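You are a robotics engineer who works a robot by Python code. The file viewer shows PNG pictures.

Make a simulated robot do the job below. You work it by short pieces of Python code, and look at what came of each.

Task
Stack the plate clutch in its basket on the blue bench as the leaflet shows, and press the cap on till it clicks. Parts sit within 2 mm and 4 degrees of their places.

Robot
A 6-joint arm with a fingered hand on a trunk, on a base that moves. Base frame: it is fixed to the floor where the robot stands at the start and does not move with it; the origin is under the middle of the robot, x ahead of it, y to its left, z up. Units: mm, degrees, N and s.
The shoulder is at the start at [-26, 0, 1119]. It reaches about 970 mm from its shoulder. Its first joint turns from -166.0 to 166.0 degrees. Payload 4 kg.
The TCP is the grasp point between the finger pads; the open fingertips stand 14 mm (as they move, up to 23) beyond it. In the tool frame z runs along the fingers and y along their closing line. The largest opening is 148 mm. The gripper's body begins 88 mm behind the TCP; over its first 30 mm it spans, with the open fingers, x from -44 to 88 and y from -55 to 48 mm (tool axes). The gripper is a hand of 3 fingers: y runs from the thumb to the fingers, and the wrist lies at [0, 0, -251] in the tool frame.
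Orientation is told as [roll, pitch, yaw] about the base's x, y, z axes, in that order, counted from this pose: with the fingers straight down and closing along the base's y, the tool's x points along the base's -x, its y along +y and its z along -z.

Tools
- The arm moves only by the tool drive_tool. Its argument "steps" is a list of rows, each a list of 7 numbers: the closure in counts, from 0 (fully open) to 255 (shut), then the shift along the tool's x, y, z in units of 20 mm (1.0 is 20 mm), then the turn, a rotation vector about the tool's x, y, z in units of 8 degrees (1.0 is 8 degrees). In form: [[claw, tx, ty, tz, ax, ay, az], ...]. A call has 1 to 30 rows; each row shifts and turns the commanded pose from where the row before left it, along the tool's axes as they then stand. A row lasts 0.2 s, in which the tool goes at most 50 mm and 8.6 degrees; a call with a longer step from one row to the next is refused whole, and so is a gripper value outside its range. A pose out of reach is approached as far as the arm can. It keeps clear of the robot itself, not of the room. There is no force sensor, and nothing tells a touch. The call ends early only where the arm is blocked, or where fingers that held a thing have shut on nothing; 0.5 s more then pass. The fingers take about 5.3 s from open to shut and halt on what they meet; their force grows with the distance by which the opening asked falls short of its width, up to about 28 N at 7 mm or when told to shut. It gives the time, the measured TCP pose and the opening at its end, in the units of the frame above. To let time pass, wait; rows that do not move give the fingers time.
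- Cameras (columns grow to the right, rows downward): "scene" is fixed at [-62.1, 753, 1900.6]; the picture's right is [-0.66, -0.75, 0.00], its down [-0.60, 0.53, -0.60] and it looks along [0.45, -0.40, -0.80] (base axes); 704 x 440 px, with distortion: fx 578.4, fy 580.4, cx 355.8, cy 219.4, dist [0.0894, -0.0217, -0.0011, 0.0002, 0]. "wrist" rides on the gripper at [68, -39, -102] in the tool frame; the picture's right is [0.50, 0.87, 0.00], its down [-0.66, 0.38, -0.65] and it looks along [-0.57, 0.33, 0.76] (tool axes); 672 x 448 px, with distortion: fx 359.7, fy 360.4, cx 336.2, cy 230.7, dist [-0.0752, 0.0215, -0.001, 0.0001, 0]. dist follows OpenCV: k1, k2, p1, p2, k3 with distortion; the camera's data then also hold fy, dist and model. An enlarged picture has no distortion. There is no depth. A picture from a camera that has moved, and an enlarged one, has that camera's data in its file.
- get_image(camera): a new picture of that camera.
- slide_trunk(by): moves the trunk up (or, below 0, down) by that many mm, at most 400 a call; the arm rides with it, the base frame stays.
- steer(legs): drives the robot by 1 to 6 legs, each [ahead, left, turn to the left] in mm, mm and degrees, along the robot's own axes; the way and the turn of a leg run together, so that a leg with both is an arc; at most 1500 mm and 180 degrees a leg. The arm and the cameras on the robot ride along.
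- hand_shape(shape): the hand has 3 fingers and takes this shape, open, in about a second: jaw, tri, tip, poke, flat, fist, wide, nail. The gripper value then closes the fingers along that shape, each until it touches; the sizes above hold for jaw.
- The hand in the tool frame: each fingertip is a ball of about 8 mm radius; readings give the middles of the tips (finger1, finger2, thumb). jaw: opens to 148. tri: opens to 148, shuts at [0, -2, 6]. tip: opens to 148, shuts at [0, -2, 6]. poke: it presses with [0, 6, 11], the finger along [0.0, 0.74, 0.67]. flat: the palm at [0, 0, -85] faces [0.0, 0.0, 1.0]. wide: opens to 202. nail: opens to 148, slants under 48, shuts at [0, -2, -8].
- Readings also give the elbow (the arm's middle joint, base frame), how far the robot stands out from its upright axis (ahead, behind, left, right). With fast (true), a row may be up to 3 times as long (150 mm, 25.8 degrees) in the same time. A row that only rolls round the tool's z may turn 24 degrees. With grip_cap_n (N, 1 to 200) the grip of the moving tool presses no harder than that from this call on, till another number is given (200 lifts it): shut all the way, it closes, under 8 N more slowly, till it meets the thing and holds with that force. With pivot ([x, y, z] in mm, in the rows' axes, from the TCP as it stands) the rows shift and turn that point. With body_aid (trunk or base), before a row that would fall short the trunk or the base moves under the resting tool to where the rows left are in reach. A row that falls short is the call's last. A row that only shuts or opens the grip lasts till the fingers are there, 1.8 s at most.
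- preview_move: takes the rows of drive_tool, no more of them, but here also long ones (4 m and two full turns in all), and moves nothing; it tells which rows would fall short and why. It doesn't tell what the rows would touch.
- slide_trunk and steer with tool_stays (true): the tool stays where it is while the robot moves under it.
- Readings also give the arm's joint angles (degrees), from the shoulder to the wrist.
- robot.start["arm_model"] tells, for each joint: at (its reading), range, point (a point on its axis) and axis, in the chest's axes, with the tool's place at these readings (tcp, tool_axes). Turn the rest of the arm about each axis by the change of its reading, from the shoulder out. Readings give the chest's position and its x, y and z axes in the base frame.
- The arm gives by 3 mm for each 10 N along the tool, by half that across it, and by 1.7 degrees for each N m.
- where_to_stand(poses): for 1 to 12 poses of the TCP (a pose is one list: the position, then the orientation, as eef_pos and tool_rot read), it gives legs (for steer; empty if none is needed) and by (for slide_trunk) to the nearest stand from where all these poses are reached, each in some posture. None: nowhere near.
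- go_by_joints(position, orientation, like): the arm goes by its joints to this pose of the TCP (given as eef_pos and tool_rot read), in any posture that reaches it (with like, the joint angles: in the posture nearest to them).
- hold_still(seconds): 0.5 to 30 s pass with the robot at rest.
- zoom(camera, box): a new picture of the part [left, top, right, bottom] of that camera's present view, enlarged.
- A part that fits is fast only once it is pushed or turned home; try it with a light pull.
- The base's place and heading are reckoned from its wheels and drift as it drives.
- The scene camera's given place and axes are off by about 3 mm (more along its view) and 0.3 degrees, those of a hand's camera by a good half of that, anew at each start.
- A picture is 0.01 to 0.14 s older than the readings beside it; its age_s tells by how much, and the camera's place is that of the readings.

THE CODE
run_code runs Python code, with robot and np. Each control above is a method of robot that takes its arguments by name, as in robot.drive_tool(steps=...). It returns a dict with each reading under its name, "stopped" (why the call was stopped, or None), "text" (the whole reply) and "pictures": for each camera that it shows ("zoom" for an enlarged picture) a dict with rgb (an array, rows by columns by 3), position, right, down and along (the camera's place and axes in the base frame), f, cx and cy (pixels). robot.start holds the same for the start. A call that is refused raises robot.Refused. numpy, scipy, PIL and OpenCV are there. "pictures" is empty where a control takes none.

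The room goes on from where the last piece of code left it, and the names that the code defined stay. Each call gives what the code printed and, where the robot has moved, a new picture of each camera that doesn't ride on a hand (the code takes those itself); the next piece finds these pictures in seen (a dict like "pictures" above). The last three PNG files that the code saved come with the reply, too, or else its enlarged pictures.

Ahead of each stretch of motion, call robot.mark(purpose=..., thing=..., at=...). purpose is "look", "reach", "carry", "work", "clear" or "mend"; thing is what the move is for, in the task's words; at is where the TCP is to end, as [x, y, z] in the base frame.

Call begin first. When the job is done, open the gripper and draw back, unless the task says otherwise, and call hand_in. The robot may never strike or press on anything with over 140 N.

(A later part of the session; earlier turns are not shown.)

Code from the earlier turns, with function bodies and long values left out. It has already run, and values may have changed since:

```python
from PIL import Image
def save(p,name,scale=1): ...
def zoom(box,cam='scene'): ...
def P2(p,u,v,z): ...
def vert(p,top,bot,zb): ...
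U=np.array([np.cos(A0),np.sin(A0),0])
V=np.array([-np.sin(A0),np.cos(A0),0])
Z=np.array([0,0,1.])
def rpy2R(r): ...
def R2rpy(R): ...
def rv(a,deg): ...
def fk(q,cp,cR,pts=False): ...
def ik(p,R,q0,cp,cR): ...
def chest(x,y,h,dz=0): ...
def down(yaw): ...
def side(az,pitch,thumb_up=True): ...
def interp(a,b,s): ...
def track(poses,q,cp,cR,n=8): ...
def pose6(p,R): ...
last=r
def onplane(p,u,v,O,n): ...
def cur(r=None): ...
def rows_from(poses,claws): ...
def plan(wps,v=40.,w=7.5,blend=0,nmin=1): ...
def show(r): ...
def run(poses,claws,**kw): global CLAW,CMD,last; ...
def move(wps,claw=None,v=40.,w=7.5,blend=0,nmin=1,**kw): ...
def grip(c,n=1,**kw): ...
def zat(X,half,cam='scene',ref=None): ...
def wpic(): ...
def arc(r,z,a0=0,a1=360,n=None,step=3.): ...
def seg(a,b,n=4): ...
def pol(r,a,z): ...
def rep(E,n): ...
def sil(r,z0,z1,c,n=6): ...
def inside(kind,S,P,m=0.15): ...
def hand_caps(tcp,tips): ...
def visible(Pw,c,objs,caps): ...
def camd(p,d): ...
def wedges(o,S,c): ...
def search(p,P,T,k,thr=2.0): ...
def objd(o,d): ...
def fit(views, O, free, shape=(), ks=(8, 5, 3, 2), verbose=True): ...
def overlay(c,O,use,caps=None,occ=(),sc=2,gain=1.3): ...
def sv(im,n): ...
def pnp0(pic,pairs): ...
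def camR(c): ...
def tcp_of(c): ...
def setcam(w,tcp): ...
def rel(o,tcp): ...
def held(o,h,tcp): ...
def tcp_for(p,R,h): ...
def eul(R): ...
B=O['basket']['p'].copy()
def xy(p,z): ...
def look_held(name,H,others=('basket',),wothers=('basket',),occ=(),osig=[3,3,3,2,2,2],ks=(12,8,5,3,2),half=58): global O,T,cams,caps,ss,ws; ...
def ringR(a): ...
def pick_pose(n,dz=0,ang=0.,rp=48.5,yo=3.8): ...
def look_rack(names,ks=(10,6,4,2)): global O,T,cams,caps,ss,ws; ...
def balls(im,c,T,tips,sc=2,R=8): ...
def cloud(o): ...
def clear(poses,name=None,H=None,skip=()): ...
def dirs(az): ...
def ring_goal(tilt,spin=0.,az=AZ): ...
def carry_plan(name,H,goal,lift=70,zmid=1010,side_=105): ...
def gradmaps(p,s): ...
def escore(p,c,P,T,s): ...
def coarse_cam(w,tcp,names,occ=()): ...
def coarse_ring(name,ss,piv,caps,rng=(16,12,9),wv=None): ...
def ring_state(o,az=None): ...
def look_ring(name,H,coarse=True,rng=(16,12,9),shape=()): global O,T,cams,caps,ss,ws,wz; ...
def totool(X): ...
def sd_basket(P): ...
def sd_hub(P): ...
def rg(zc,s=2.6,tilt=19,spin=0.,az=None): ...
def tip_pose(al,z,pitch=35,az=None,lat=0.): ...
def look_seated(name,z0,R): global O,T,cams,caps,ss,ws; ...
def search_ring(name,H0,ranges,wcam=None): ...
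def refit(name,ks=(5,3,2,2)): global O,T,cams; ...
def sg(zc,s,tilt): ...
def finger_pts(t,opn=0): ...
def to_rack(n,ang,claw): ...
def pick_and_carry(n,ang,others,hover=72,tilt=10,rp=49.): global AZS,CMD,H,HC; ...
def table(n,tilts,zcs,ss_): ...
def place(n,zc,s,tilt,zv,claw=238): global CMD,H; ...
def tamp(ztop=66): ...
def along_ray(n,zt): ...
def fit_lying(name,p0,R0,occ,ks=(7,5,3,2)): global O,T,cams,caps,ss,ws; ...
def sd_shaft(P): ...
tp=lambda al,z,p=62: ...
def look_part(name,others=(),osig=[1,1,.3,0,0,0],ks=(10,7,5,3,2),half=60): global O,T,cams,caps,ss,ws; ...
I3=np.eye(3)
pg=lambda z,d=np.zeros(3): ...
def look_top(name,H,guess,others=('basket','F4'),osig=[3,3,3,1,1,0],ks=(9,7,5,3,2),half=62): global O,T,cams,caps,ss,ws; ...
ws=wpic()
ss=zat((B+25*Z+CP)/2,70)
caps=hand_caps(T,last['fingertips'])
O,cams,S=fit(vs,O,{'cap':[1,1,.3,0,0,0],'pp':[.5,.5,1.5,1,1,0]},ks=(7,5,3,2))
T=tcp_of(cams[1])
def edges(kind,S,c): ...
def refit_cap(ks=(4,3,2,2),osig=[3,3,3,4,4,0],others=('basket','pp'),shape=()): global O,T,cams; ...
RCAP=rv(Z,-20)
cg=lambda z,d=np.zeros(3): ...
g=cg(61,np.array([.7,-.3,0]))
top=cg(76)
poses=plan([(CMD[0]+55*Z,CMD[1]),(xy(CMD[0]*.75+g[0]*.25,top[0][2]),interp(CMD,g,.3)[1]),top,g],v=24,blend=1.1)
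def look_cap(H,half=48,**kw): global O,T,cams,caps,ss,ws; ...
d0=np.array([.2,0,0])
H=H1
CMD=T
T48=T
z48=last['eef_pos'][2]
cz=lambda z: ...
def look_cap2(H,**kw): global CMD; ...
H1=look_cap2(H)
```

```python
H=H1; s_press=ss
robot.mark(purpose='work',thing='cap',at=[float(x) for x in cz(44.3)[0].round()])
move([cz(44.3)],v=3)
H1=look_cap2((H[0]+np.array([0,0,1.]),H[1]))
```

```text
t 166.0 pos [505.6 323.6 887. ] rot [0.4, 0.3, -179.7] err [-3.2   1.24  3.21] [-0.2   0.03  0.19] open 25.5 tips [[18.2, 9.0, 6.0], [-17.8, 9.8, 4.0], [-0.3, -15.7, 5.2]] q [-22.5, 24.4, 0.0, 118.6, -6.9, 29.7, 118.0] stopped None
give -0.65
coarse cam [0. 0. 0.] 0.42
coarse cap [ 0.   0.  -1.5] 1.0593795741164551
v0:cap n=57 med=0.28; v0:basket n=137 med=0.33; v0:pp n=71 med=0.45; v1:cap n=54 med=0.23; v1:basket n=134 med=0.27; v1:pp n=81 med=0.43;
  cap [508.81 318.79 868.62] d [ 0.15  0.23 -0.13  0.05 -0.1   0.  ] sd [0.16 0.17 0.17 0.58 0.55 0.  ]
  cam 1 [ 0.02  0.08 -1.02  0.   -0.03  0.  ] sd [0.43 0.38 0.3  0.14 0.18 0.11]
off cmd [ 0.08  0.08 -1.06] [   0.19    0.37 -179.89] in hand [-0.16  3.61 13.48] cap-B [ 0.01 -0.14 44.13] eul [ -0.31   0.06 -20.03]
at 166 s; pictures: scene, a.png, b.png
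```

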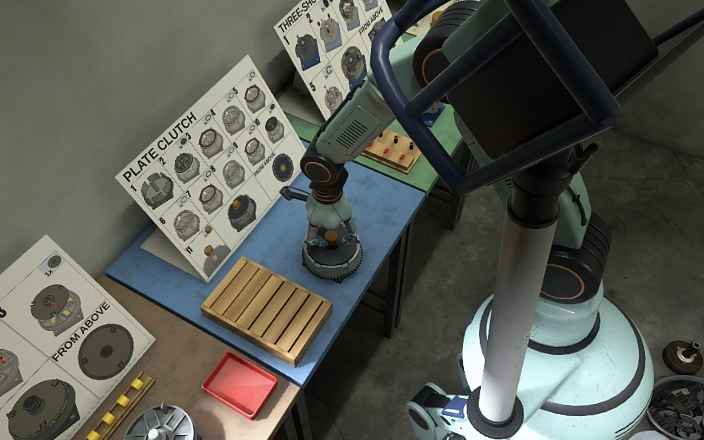

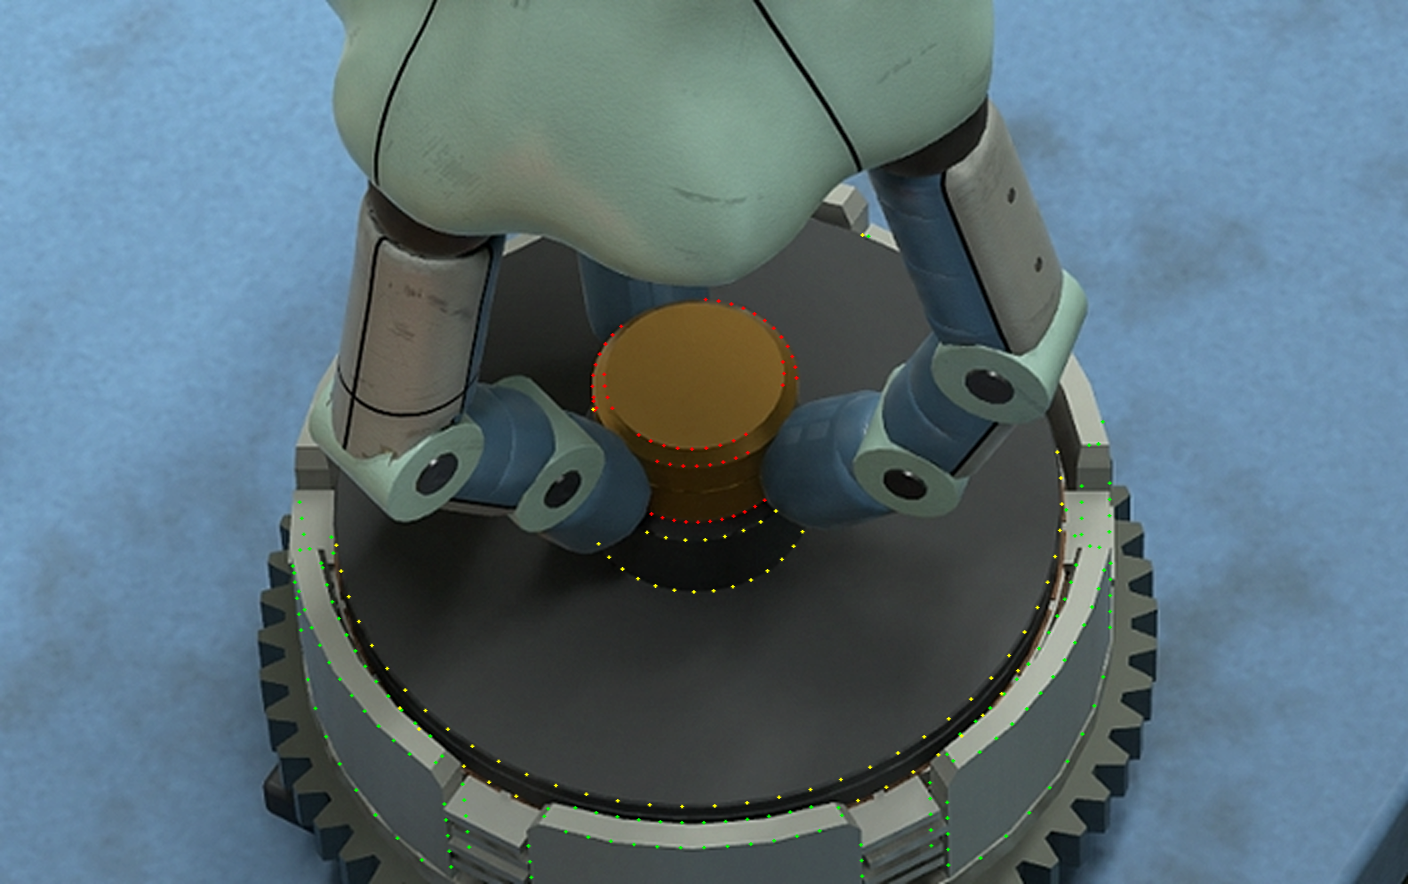

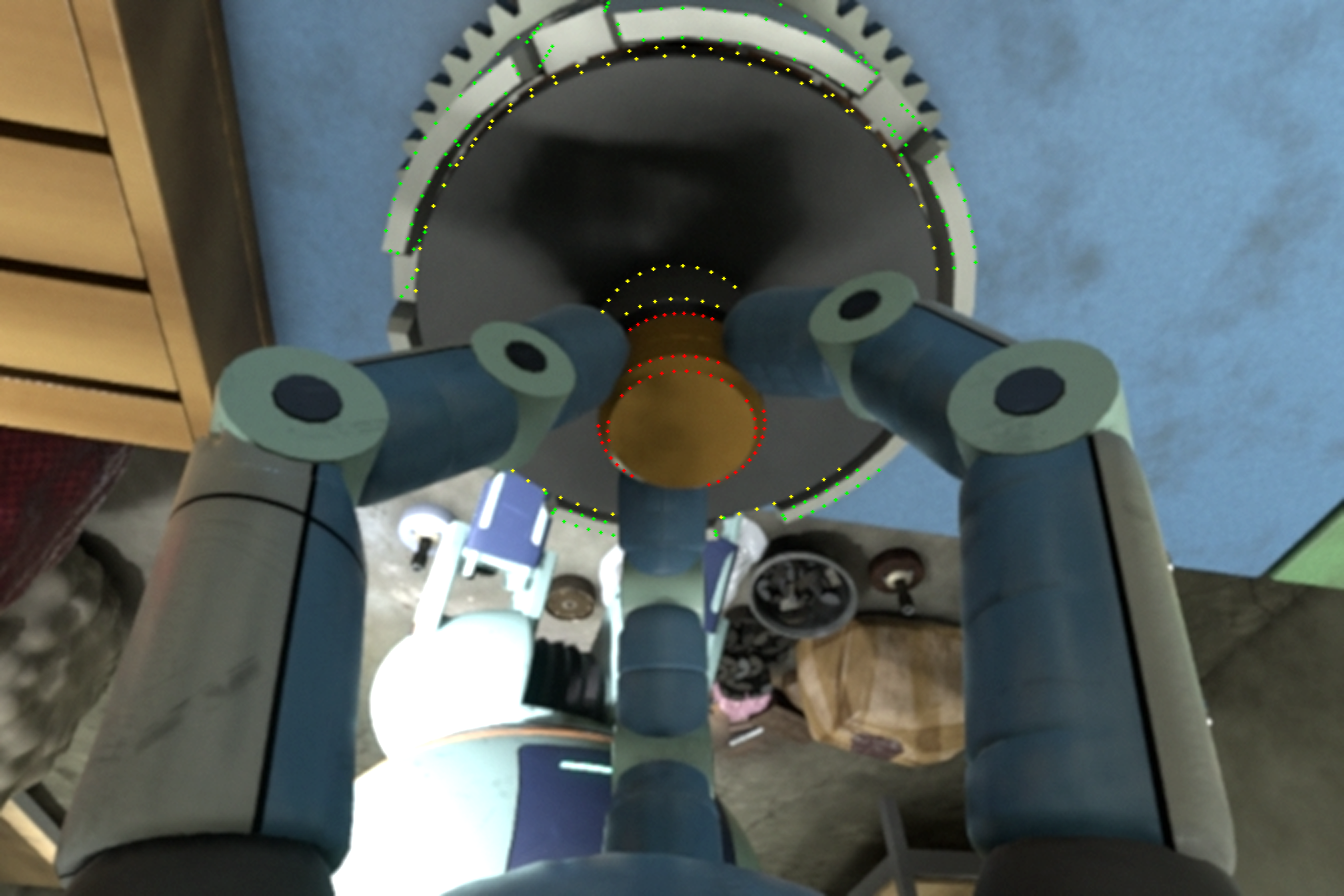

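```python
H=H1
move([cz(46.8)],v=2,nmin=2)
H1=look_cap2(H)
```

```text
t 166.8 pos [506.  323.7 886.7] rot [0.4, 0.3, -179.7] err [-2.8   1.34  0.41] [-0.2   0.03  0.19] open 25.8 tips [[18.2, 9.0, 6.0], [-19.2, 10.1, 5.2], [-0.3, -15.7, 5.2]] q [-22.5, 24.3, 0.0, 118.6, -6.8, 29.7, 117.9] stopped None
give -3.45
coarse cam [0. 0. 0.] 0.44
coarse cap [ 0.  0. -1.] 1.1148010347021087
v0:cap n=66 med=0.31; v0:basket n=135 med=0.32; v0:pp n=72 med=0.43; v1:cap n=59 med=0.17; v1:basket n=136 med=0.28; v1:pp n=83 med=0.46;
  cap [508.84 318.83 868.62] d [ 0.12  0.12  0.24  0.13 -0.21  0.  ] sd [0.15 0.17 0.17 0.55 0.49 0.  ]
  cam 1 [ 0.01  0.13 -0.17 -0.01 -0.06  0.01] sd [0.43 0.37 0.3  0.14 0.18 0.11]
off cmd [ 0.13  0.1  -0.24] [   0.21    0.4  -179.89] in hand [-0.19  3.58 14.  ] cap-B [ 0.05 -0.1  44.13] eul [ -0.14  -0.06 -20.03]
at 167 s; pictures: scene, a.png, b.png
```

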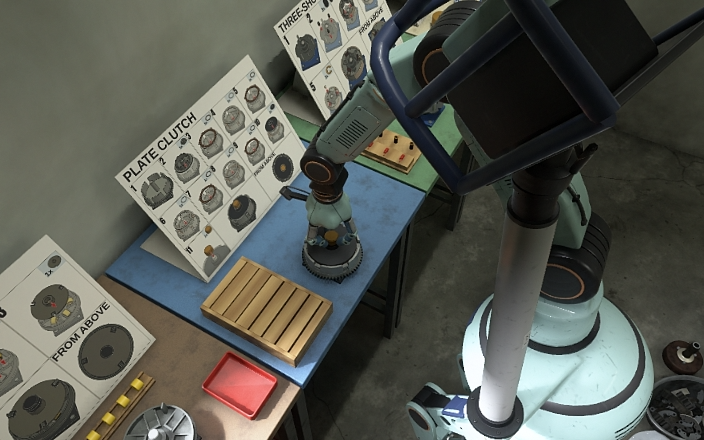

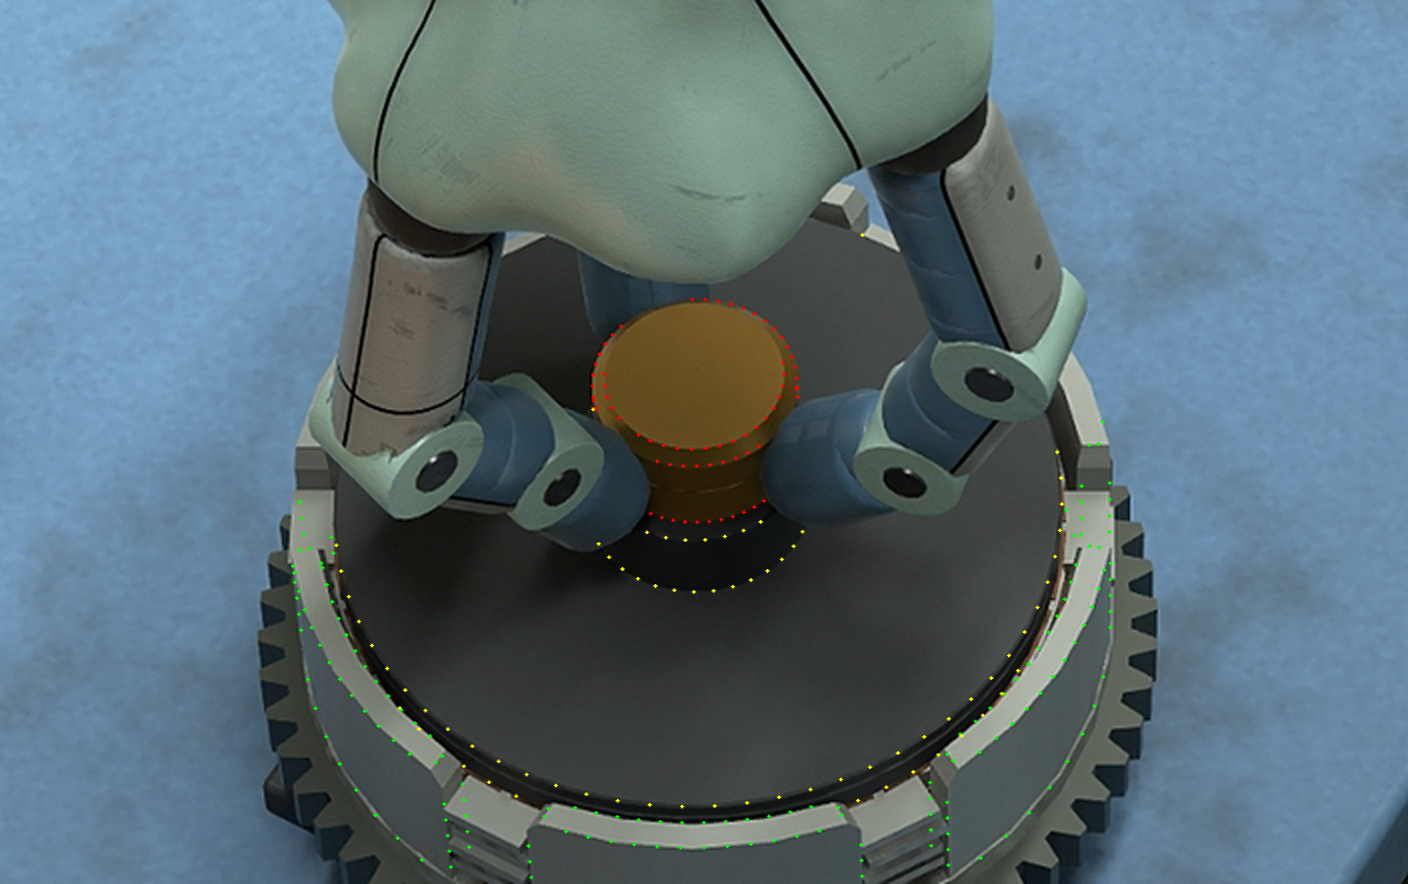

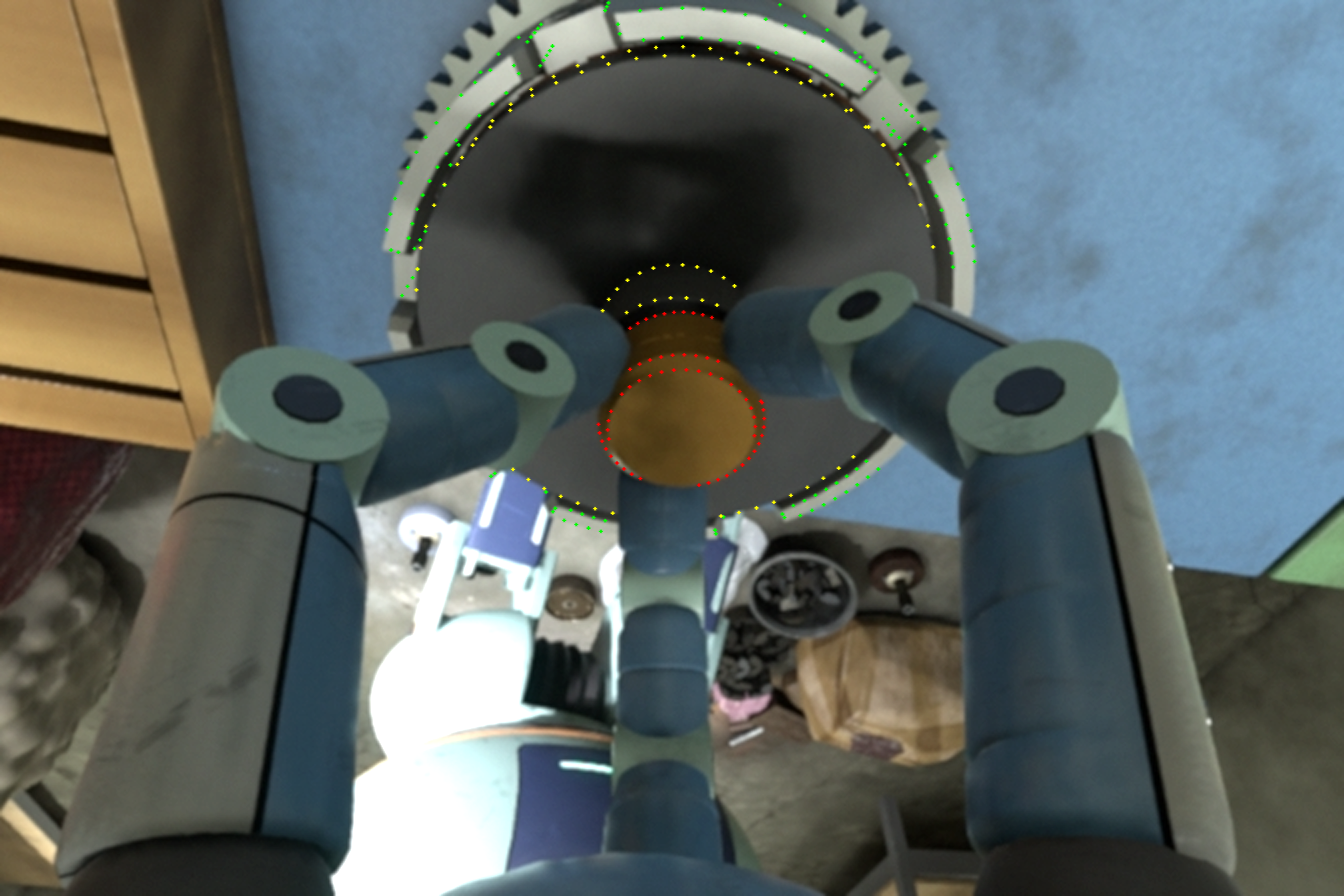

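```python
end=(CMD[0]+125*Z-45*U-30*V,CMD[1])
robot.mark(purpose='clear',thing='cap',at=[float(x) for x in end[0].round()])
grip(165)
poses=plan([(CMD[0]+55*Z,CMD[1]),end],v=24,blend=1.2)
print(robot.preview_move(steps=rows_from(poses,[120]*(len(poses)-1)))['text'])
run(poses,[120]*(len(poses)-1))
ws=wpic(); ss=zat(B+25*Z,58); save(ss,'a.png',2); save(ws,'b.png',2); save(zoom([220,188,268,236],'scene'),'c.png',2)
```

```text
t 168.0 pos [505.8 323.4 888.7] rot [0.2, 0.4, -179.6] err [-3.    1.04  2.41] [-0.   -0.07  0.3 ] open 52.5 tips [[30.1, 17.7, 6.0], [-30.0, 17.2, 6.1], [0.1, -33.8, 5.8]] q [-22.5, 24.0, 0.0, 118.5, -6.8, 30.1, 117.9] stopped None
every row is in reach
fingertips at the last pose, as now bent (base frame): [[504.0, 264.0, 1009.0], [444.0, 264.0, 1008.0], [473.0, 315.0, 1008.0]]
t 170.1 pos [ 473.   279.6 1014.1] rot [0.2, 0.4, -179.6] err [-2.94  0.19  2.81] [-0.   -0.07  0.3 ] open 77.7 tips [[41.3, 24.0, 6.6], [-40.6, 22.3, 5.9], [0.6, -47.8, 6.2]] q [-19.2, 4.0, 0.0, 122.6, -4.1, 45.7, 111.7] stopped None
at 170 s; pictures: scene, a.png, b.png, c.png
```

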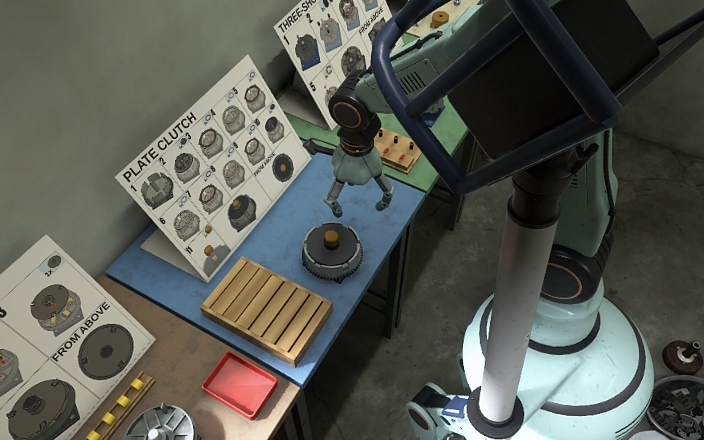

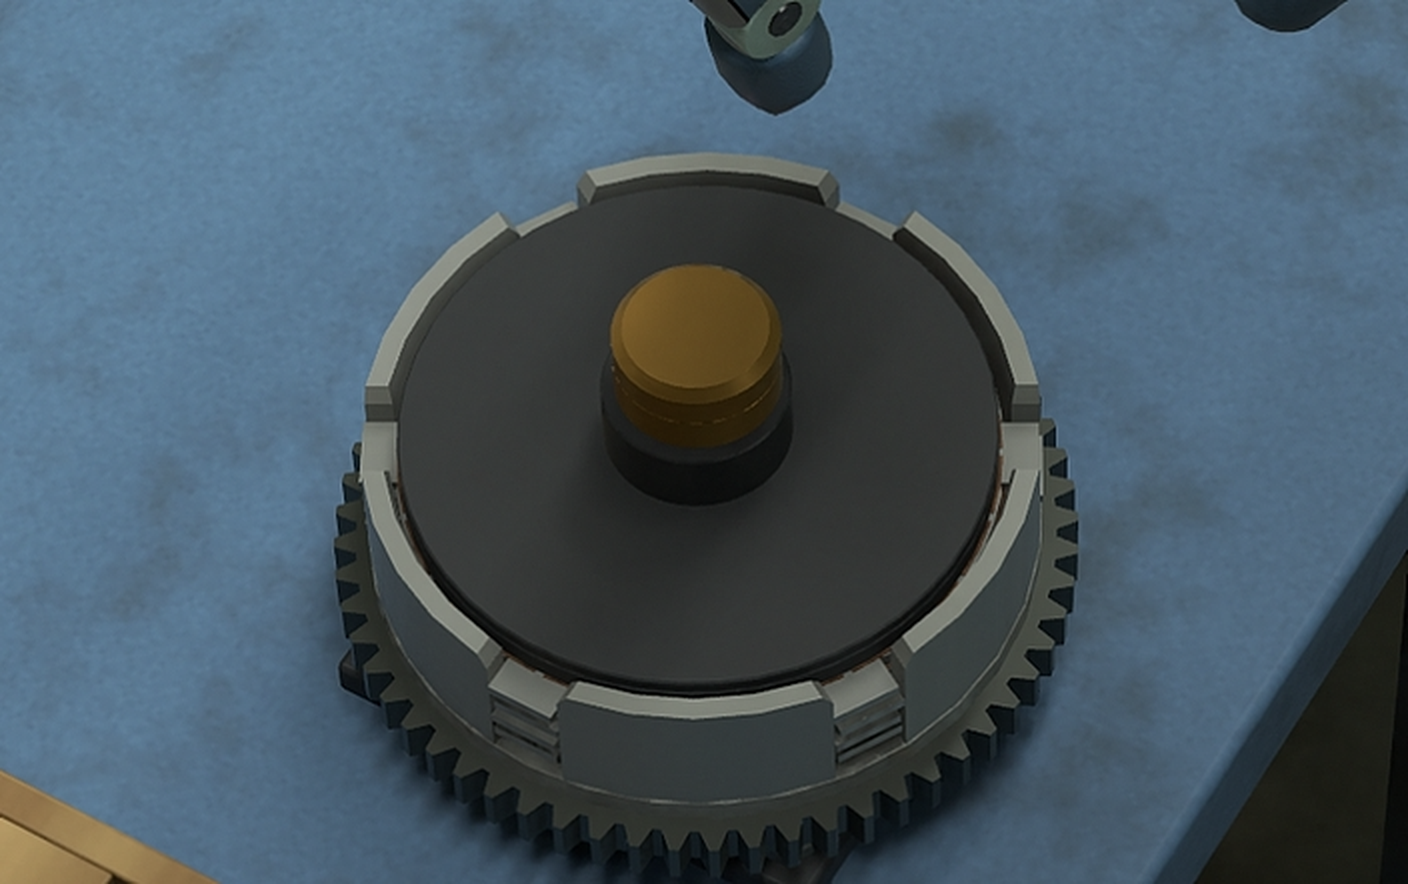

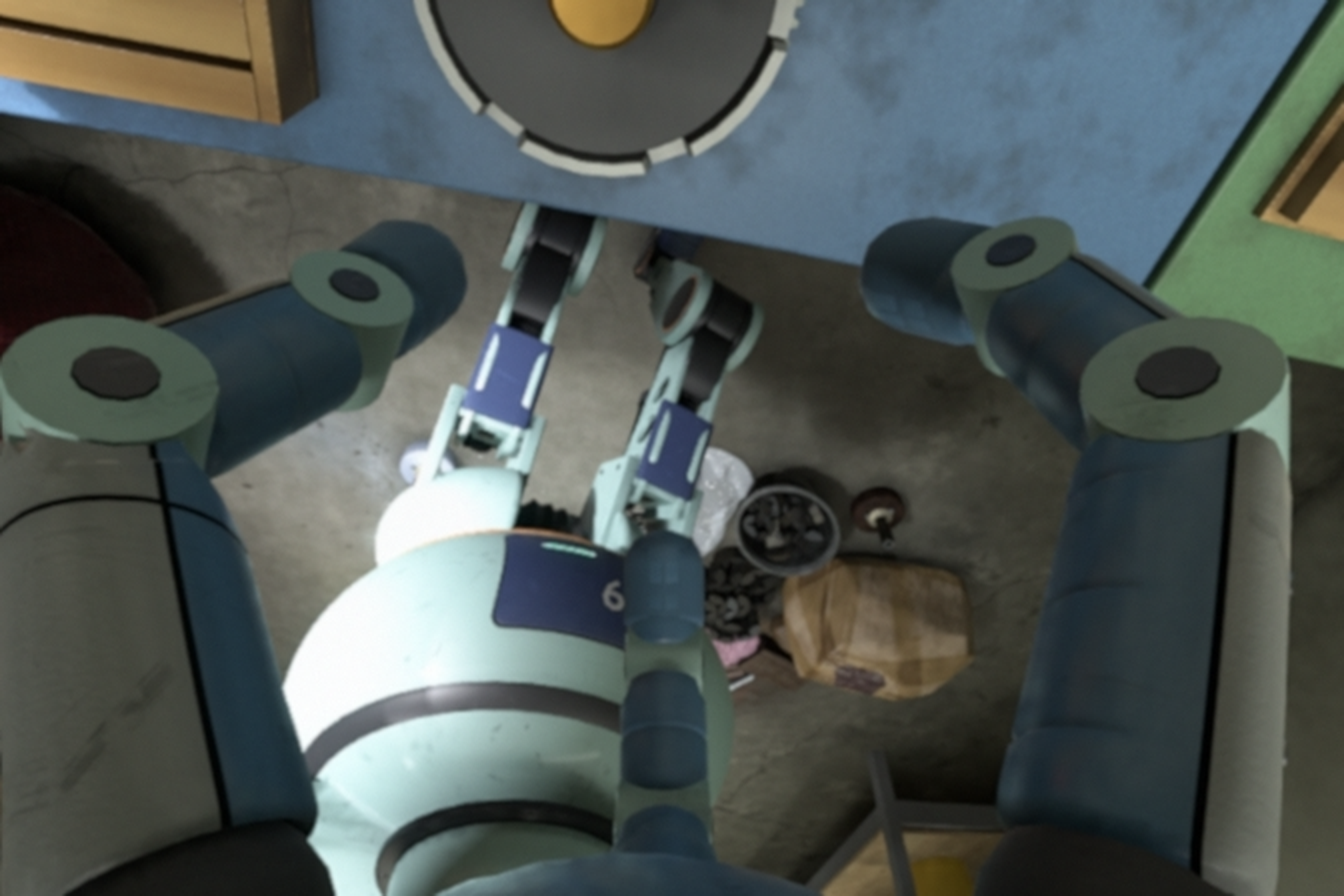

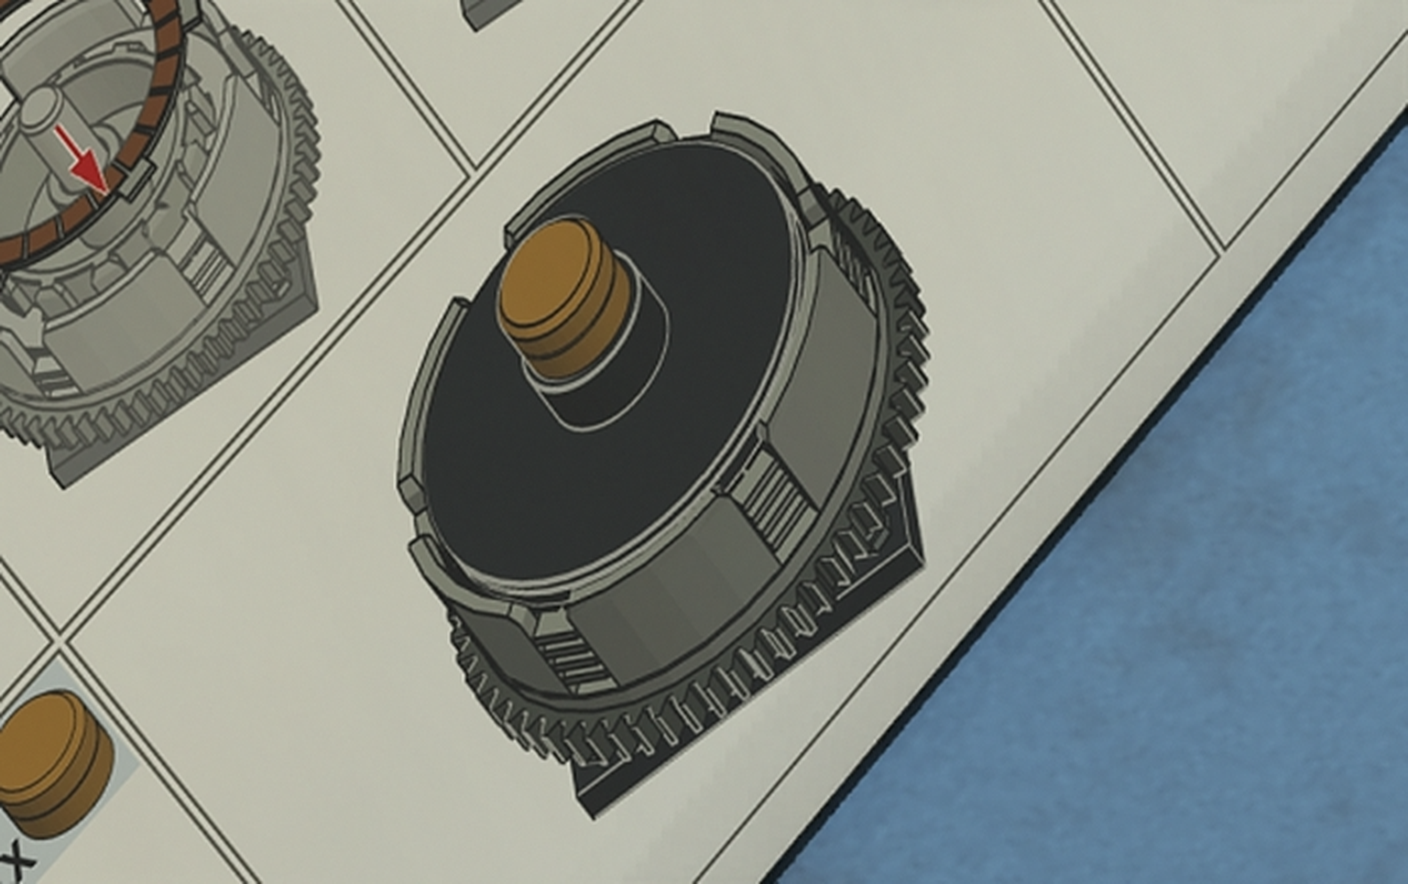

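```python
O,cams,S=fit([dict(pic=ss,use=['cap','pp','basket'])],O,{'cap':[.5,.5,1,2,2,0],'pp':[.5,.5,1,2,2,0]},ks=(4,3,2))
for n in ['hub','F1','S1','F2','S2','F3','S3','F4','pp','cap']:
    print(n,O[n]['p']-B,'tilt',round(np.degrees(np.arccos(min(1,abs(O[n]['R'][2,2])))),2))
a=robot.start['pictures']['scene']['rgb']; b=robot.get_image(camera='scene')['pictures']['scene']['rgb']
Image.fromarray(np.vstack([a,b])).resize((1056,1320),Image.LANCZOS).save('a.png')
```

```text
v0:cap n=102 med=0.34; v0:pp n=127 med=0.28; v0:basket n=242 med=0.25;
  cap [508.84 318.81 868.63] d [ 0.   -0.02  0.02 -0.33 -0.63  0.  ] sd [0.34 0.27 0.59 0.61 0.6  0.  ]
  pp [508.96 319.47 845.82] d [ 0.09  0.05 -0.16  0.07 -0.26  0.  ] sd [0.31 0.25 0.56 0.2  0.21 0.  ]
hub [ 0.41 -0.07  1.4 ] tilt 0.0
F1 [0.46 0.02 6.51] tilt 0.14
S1 [0.91 0.76 8.75] tilt 0.53
F2 [ 0.16  0.14 11.01] tilt 0.19
S2 [ 1.17 -0.67 13.05] tilt 0.5
F3 [-0.14 -0.21 15.46] tilt 0.09
S3 [-0.09  0.7  17.69] tilt 0.44
F4 [ 0.27  0.36 19.84] tilt 0.14
pp [ 0.17  0.53 21.33] tilt 0.27
cap [ 0.05 -0.12 44.15] tilt 0.8
at 170 s; pictures: a.png
```

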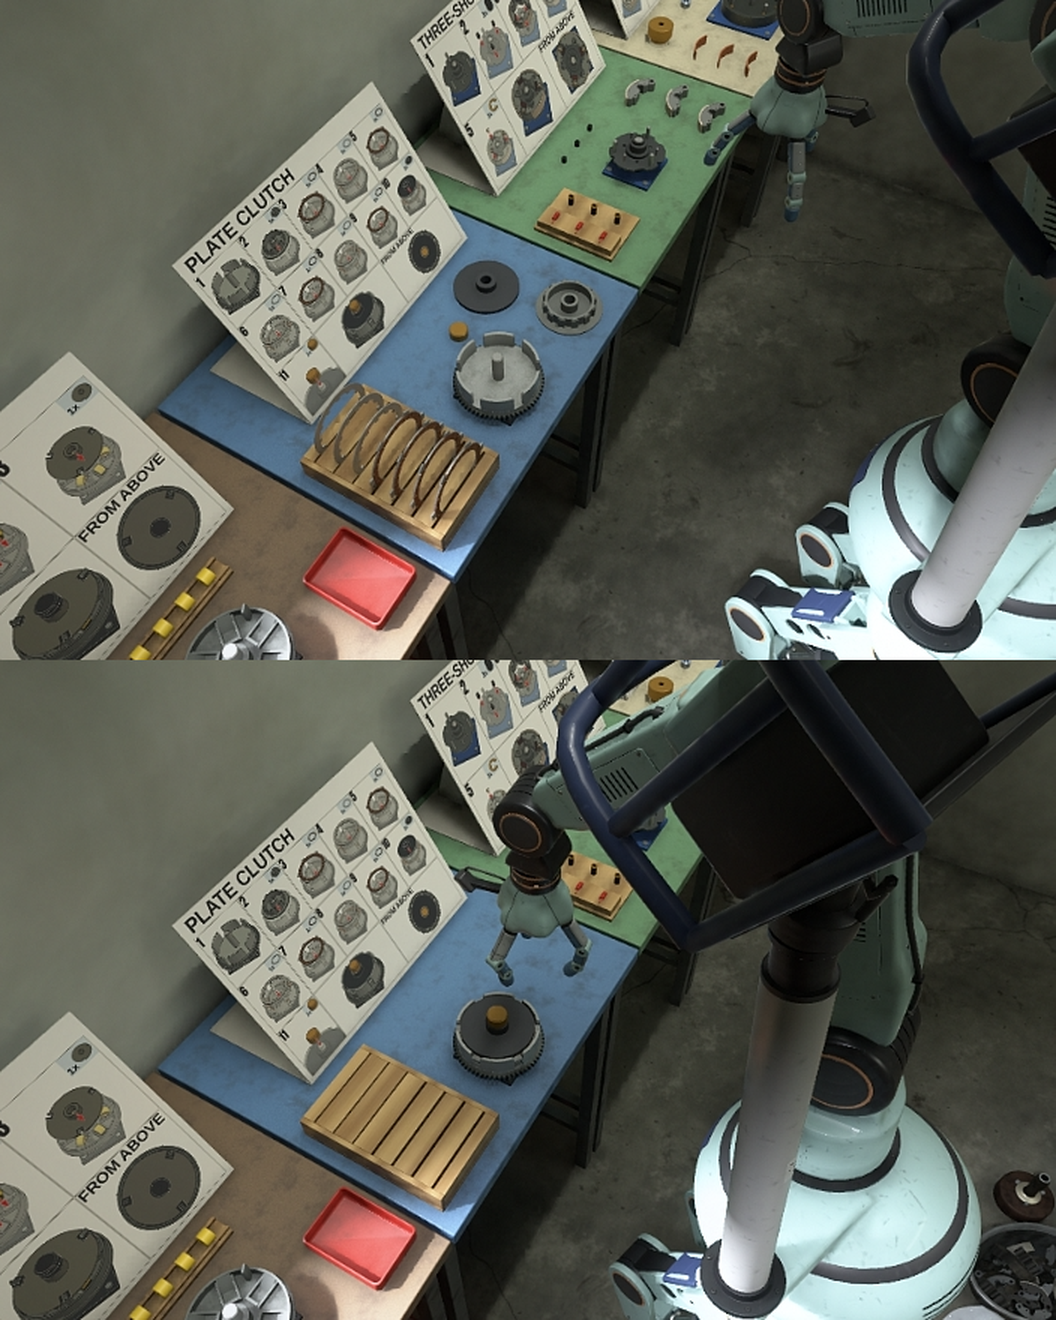

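Request:
hand_in()

```text
Handed in.
```

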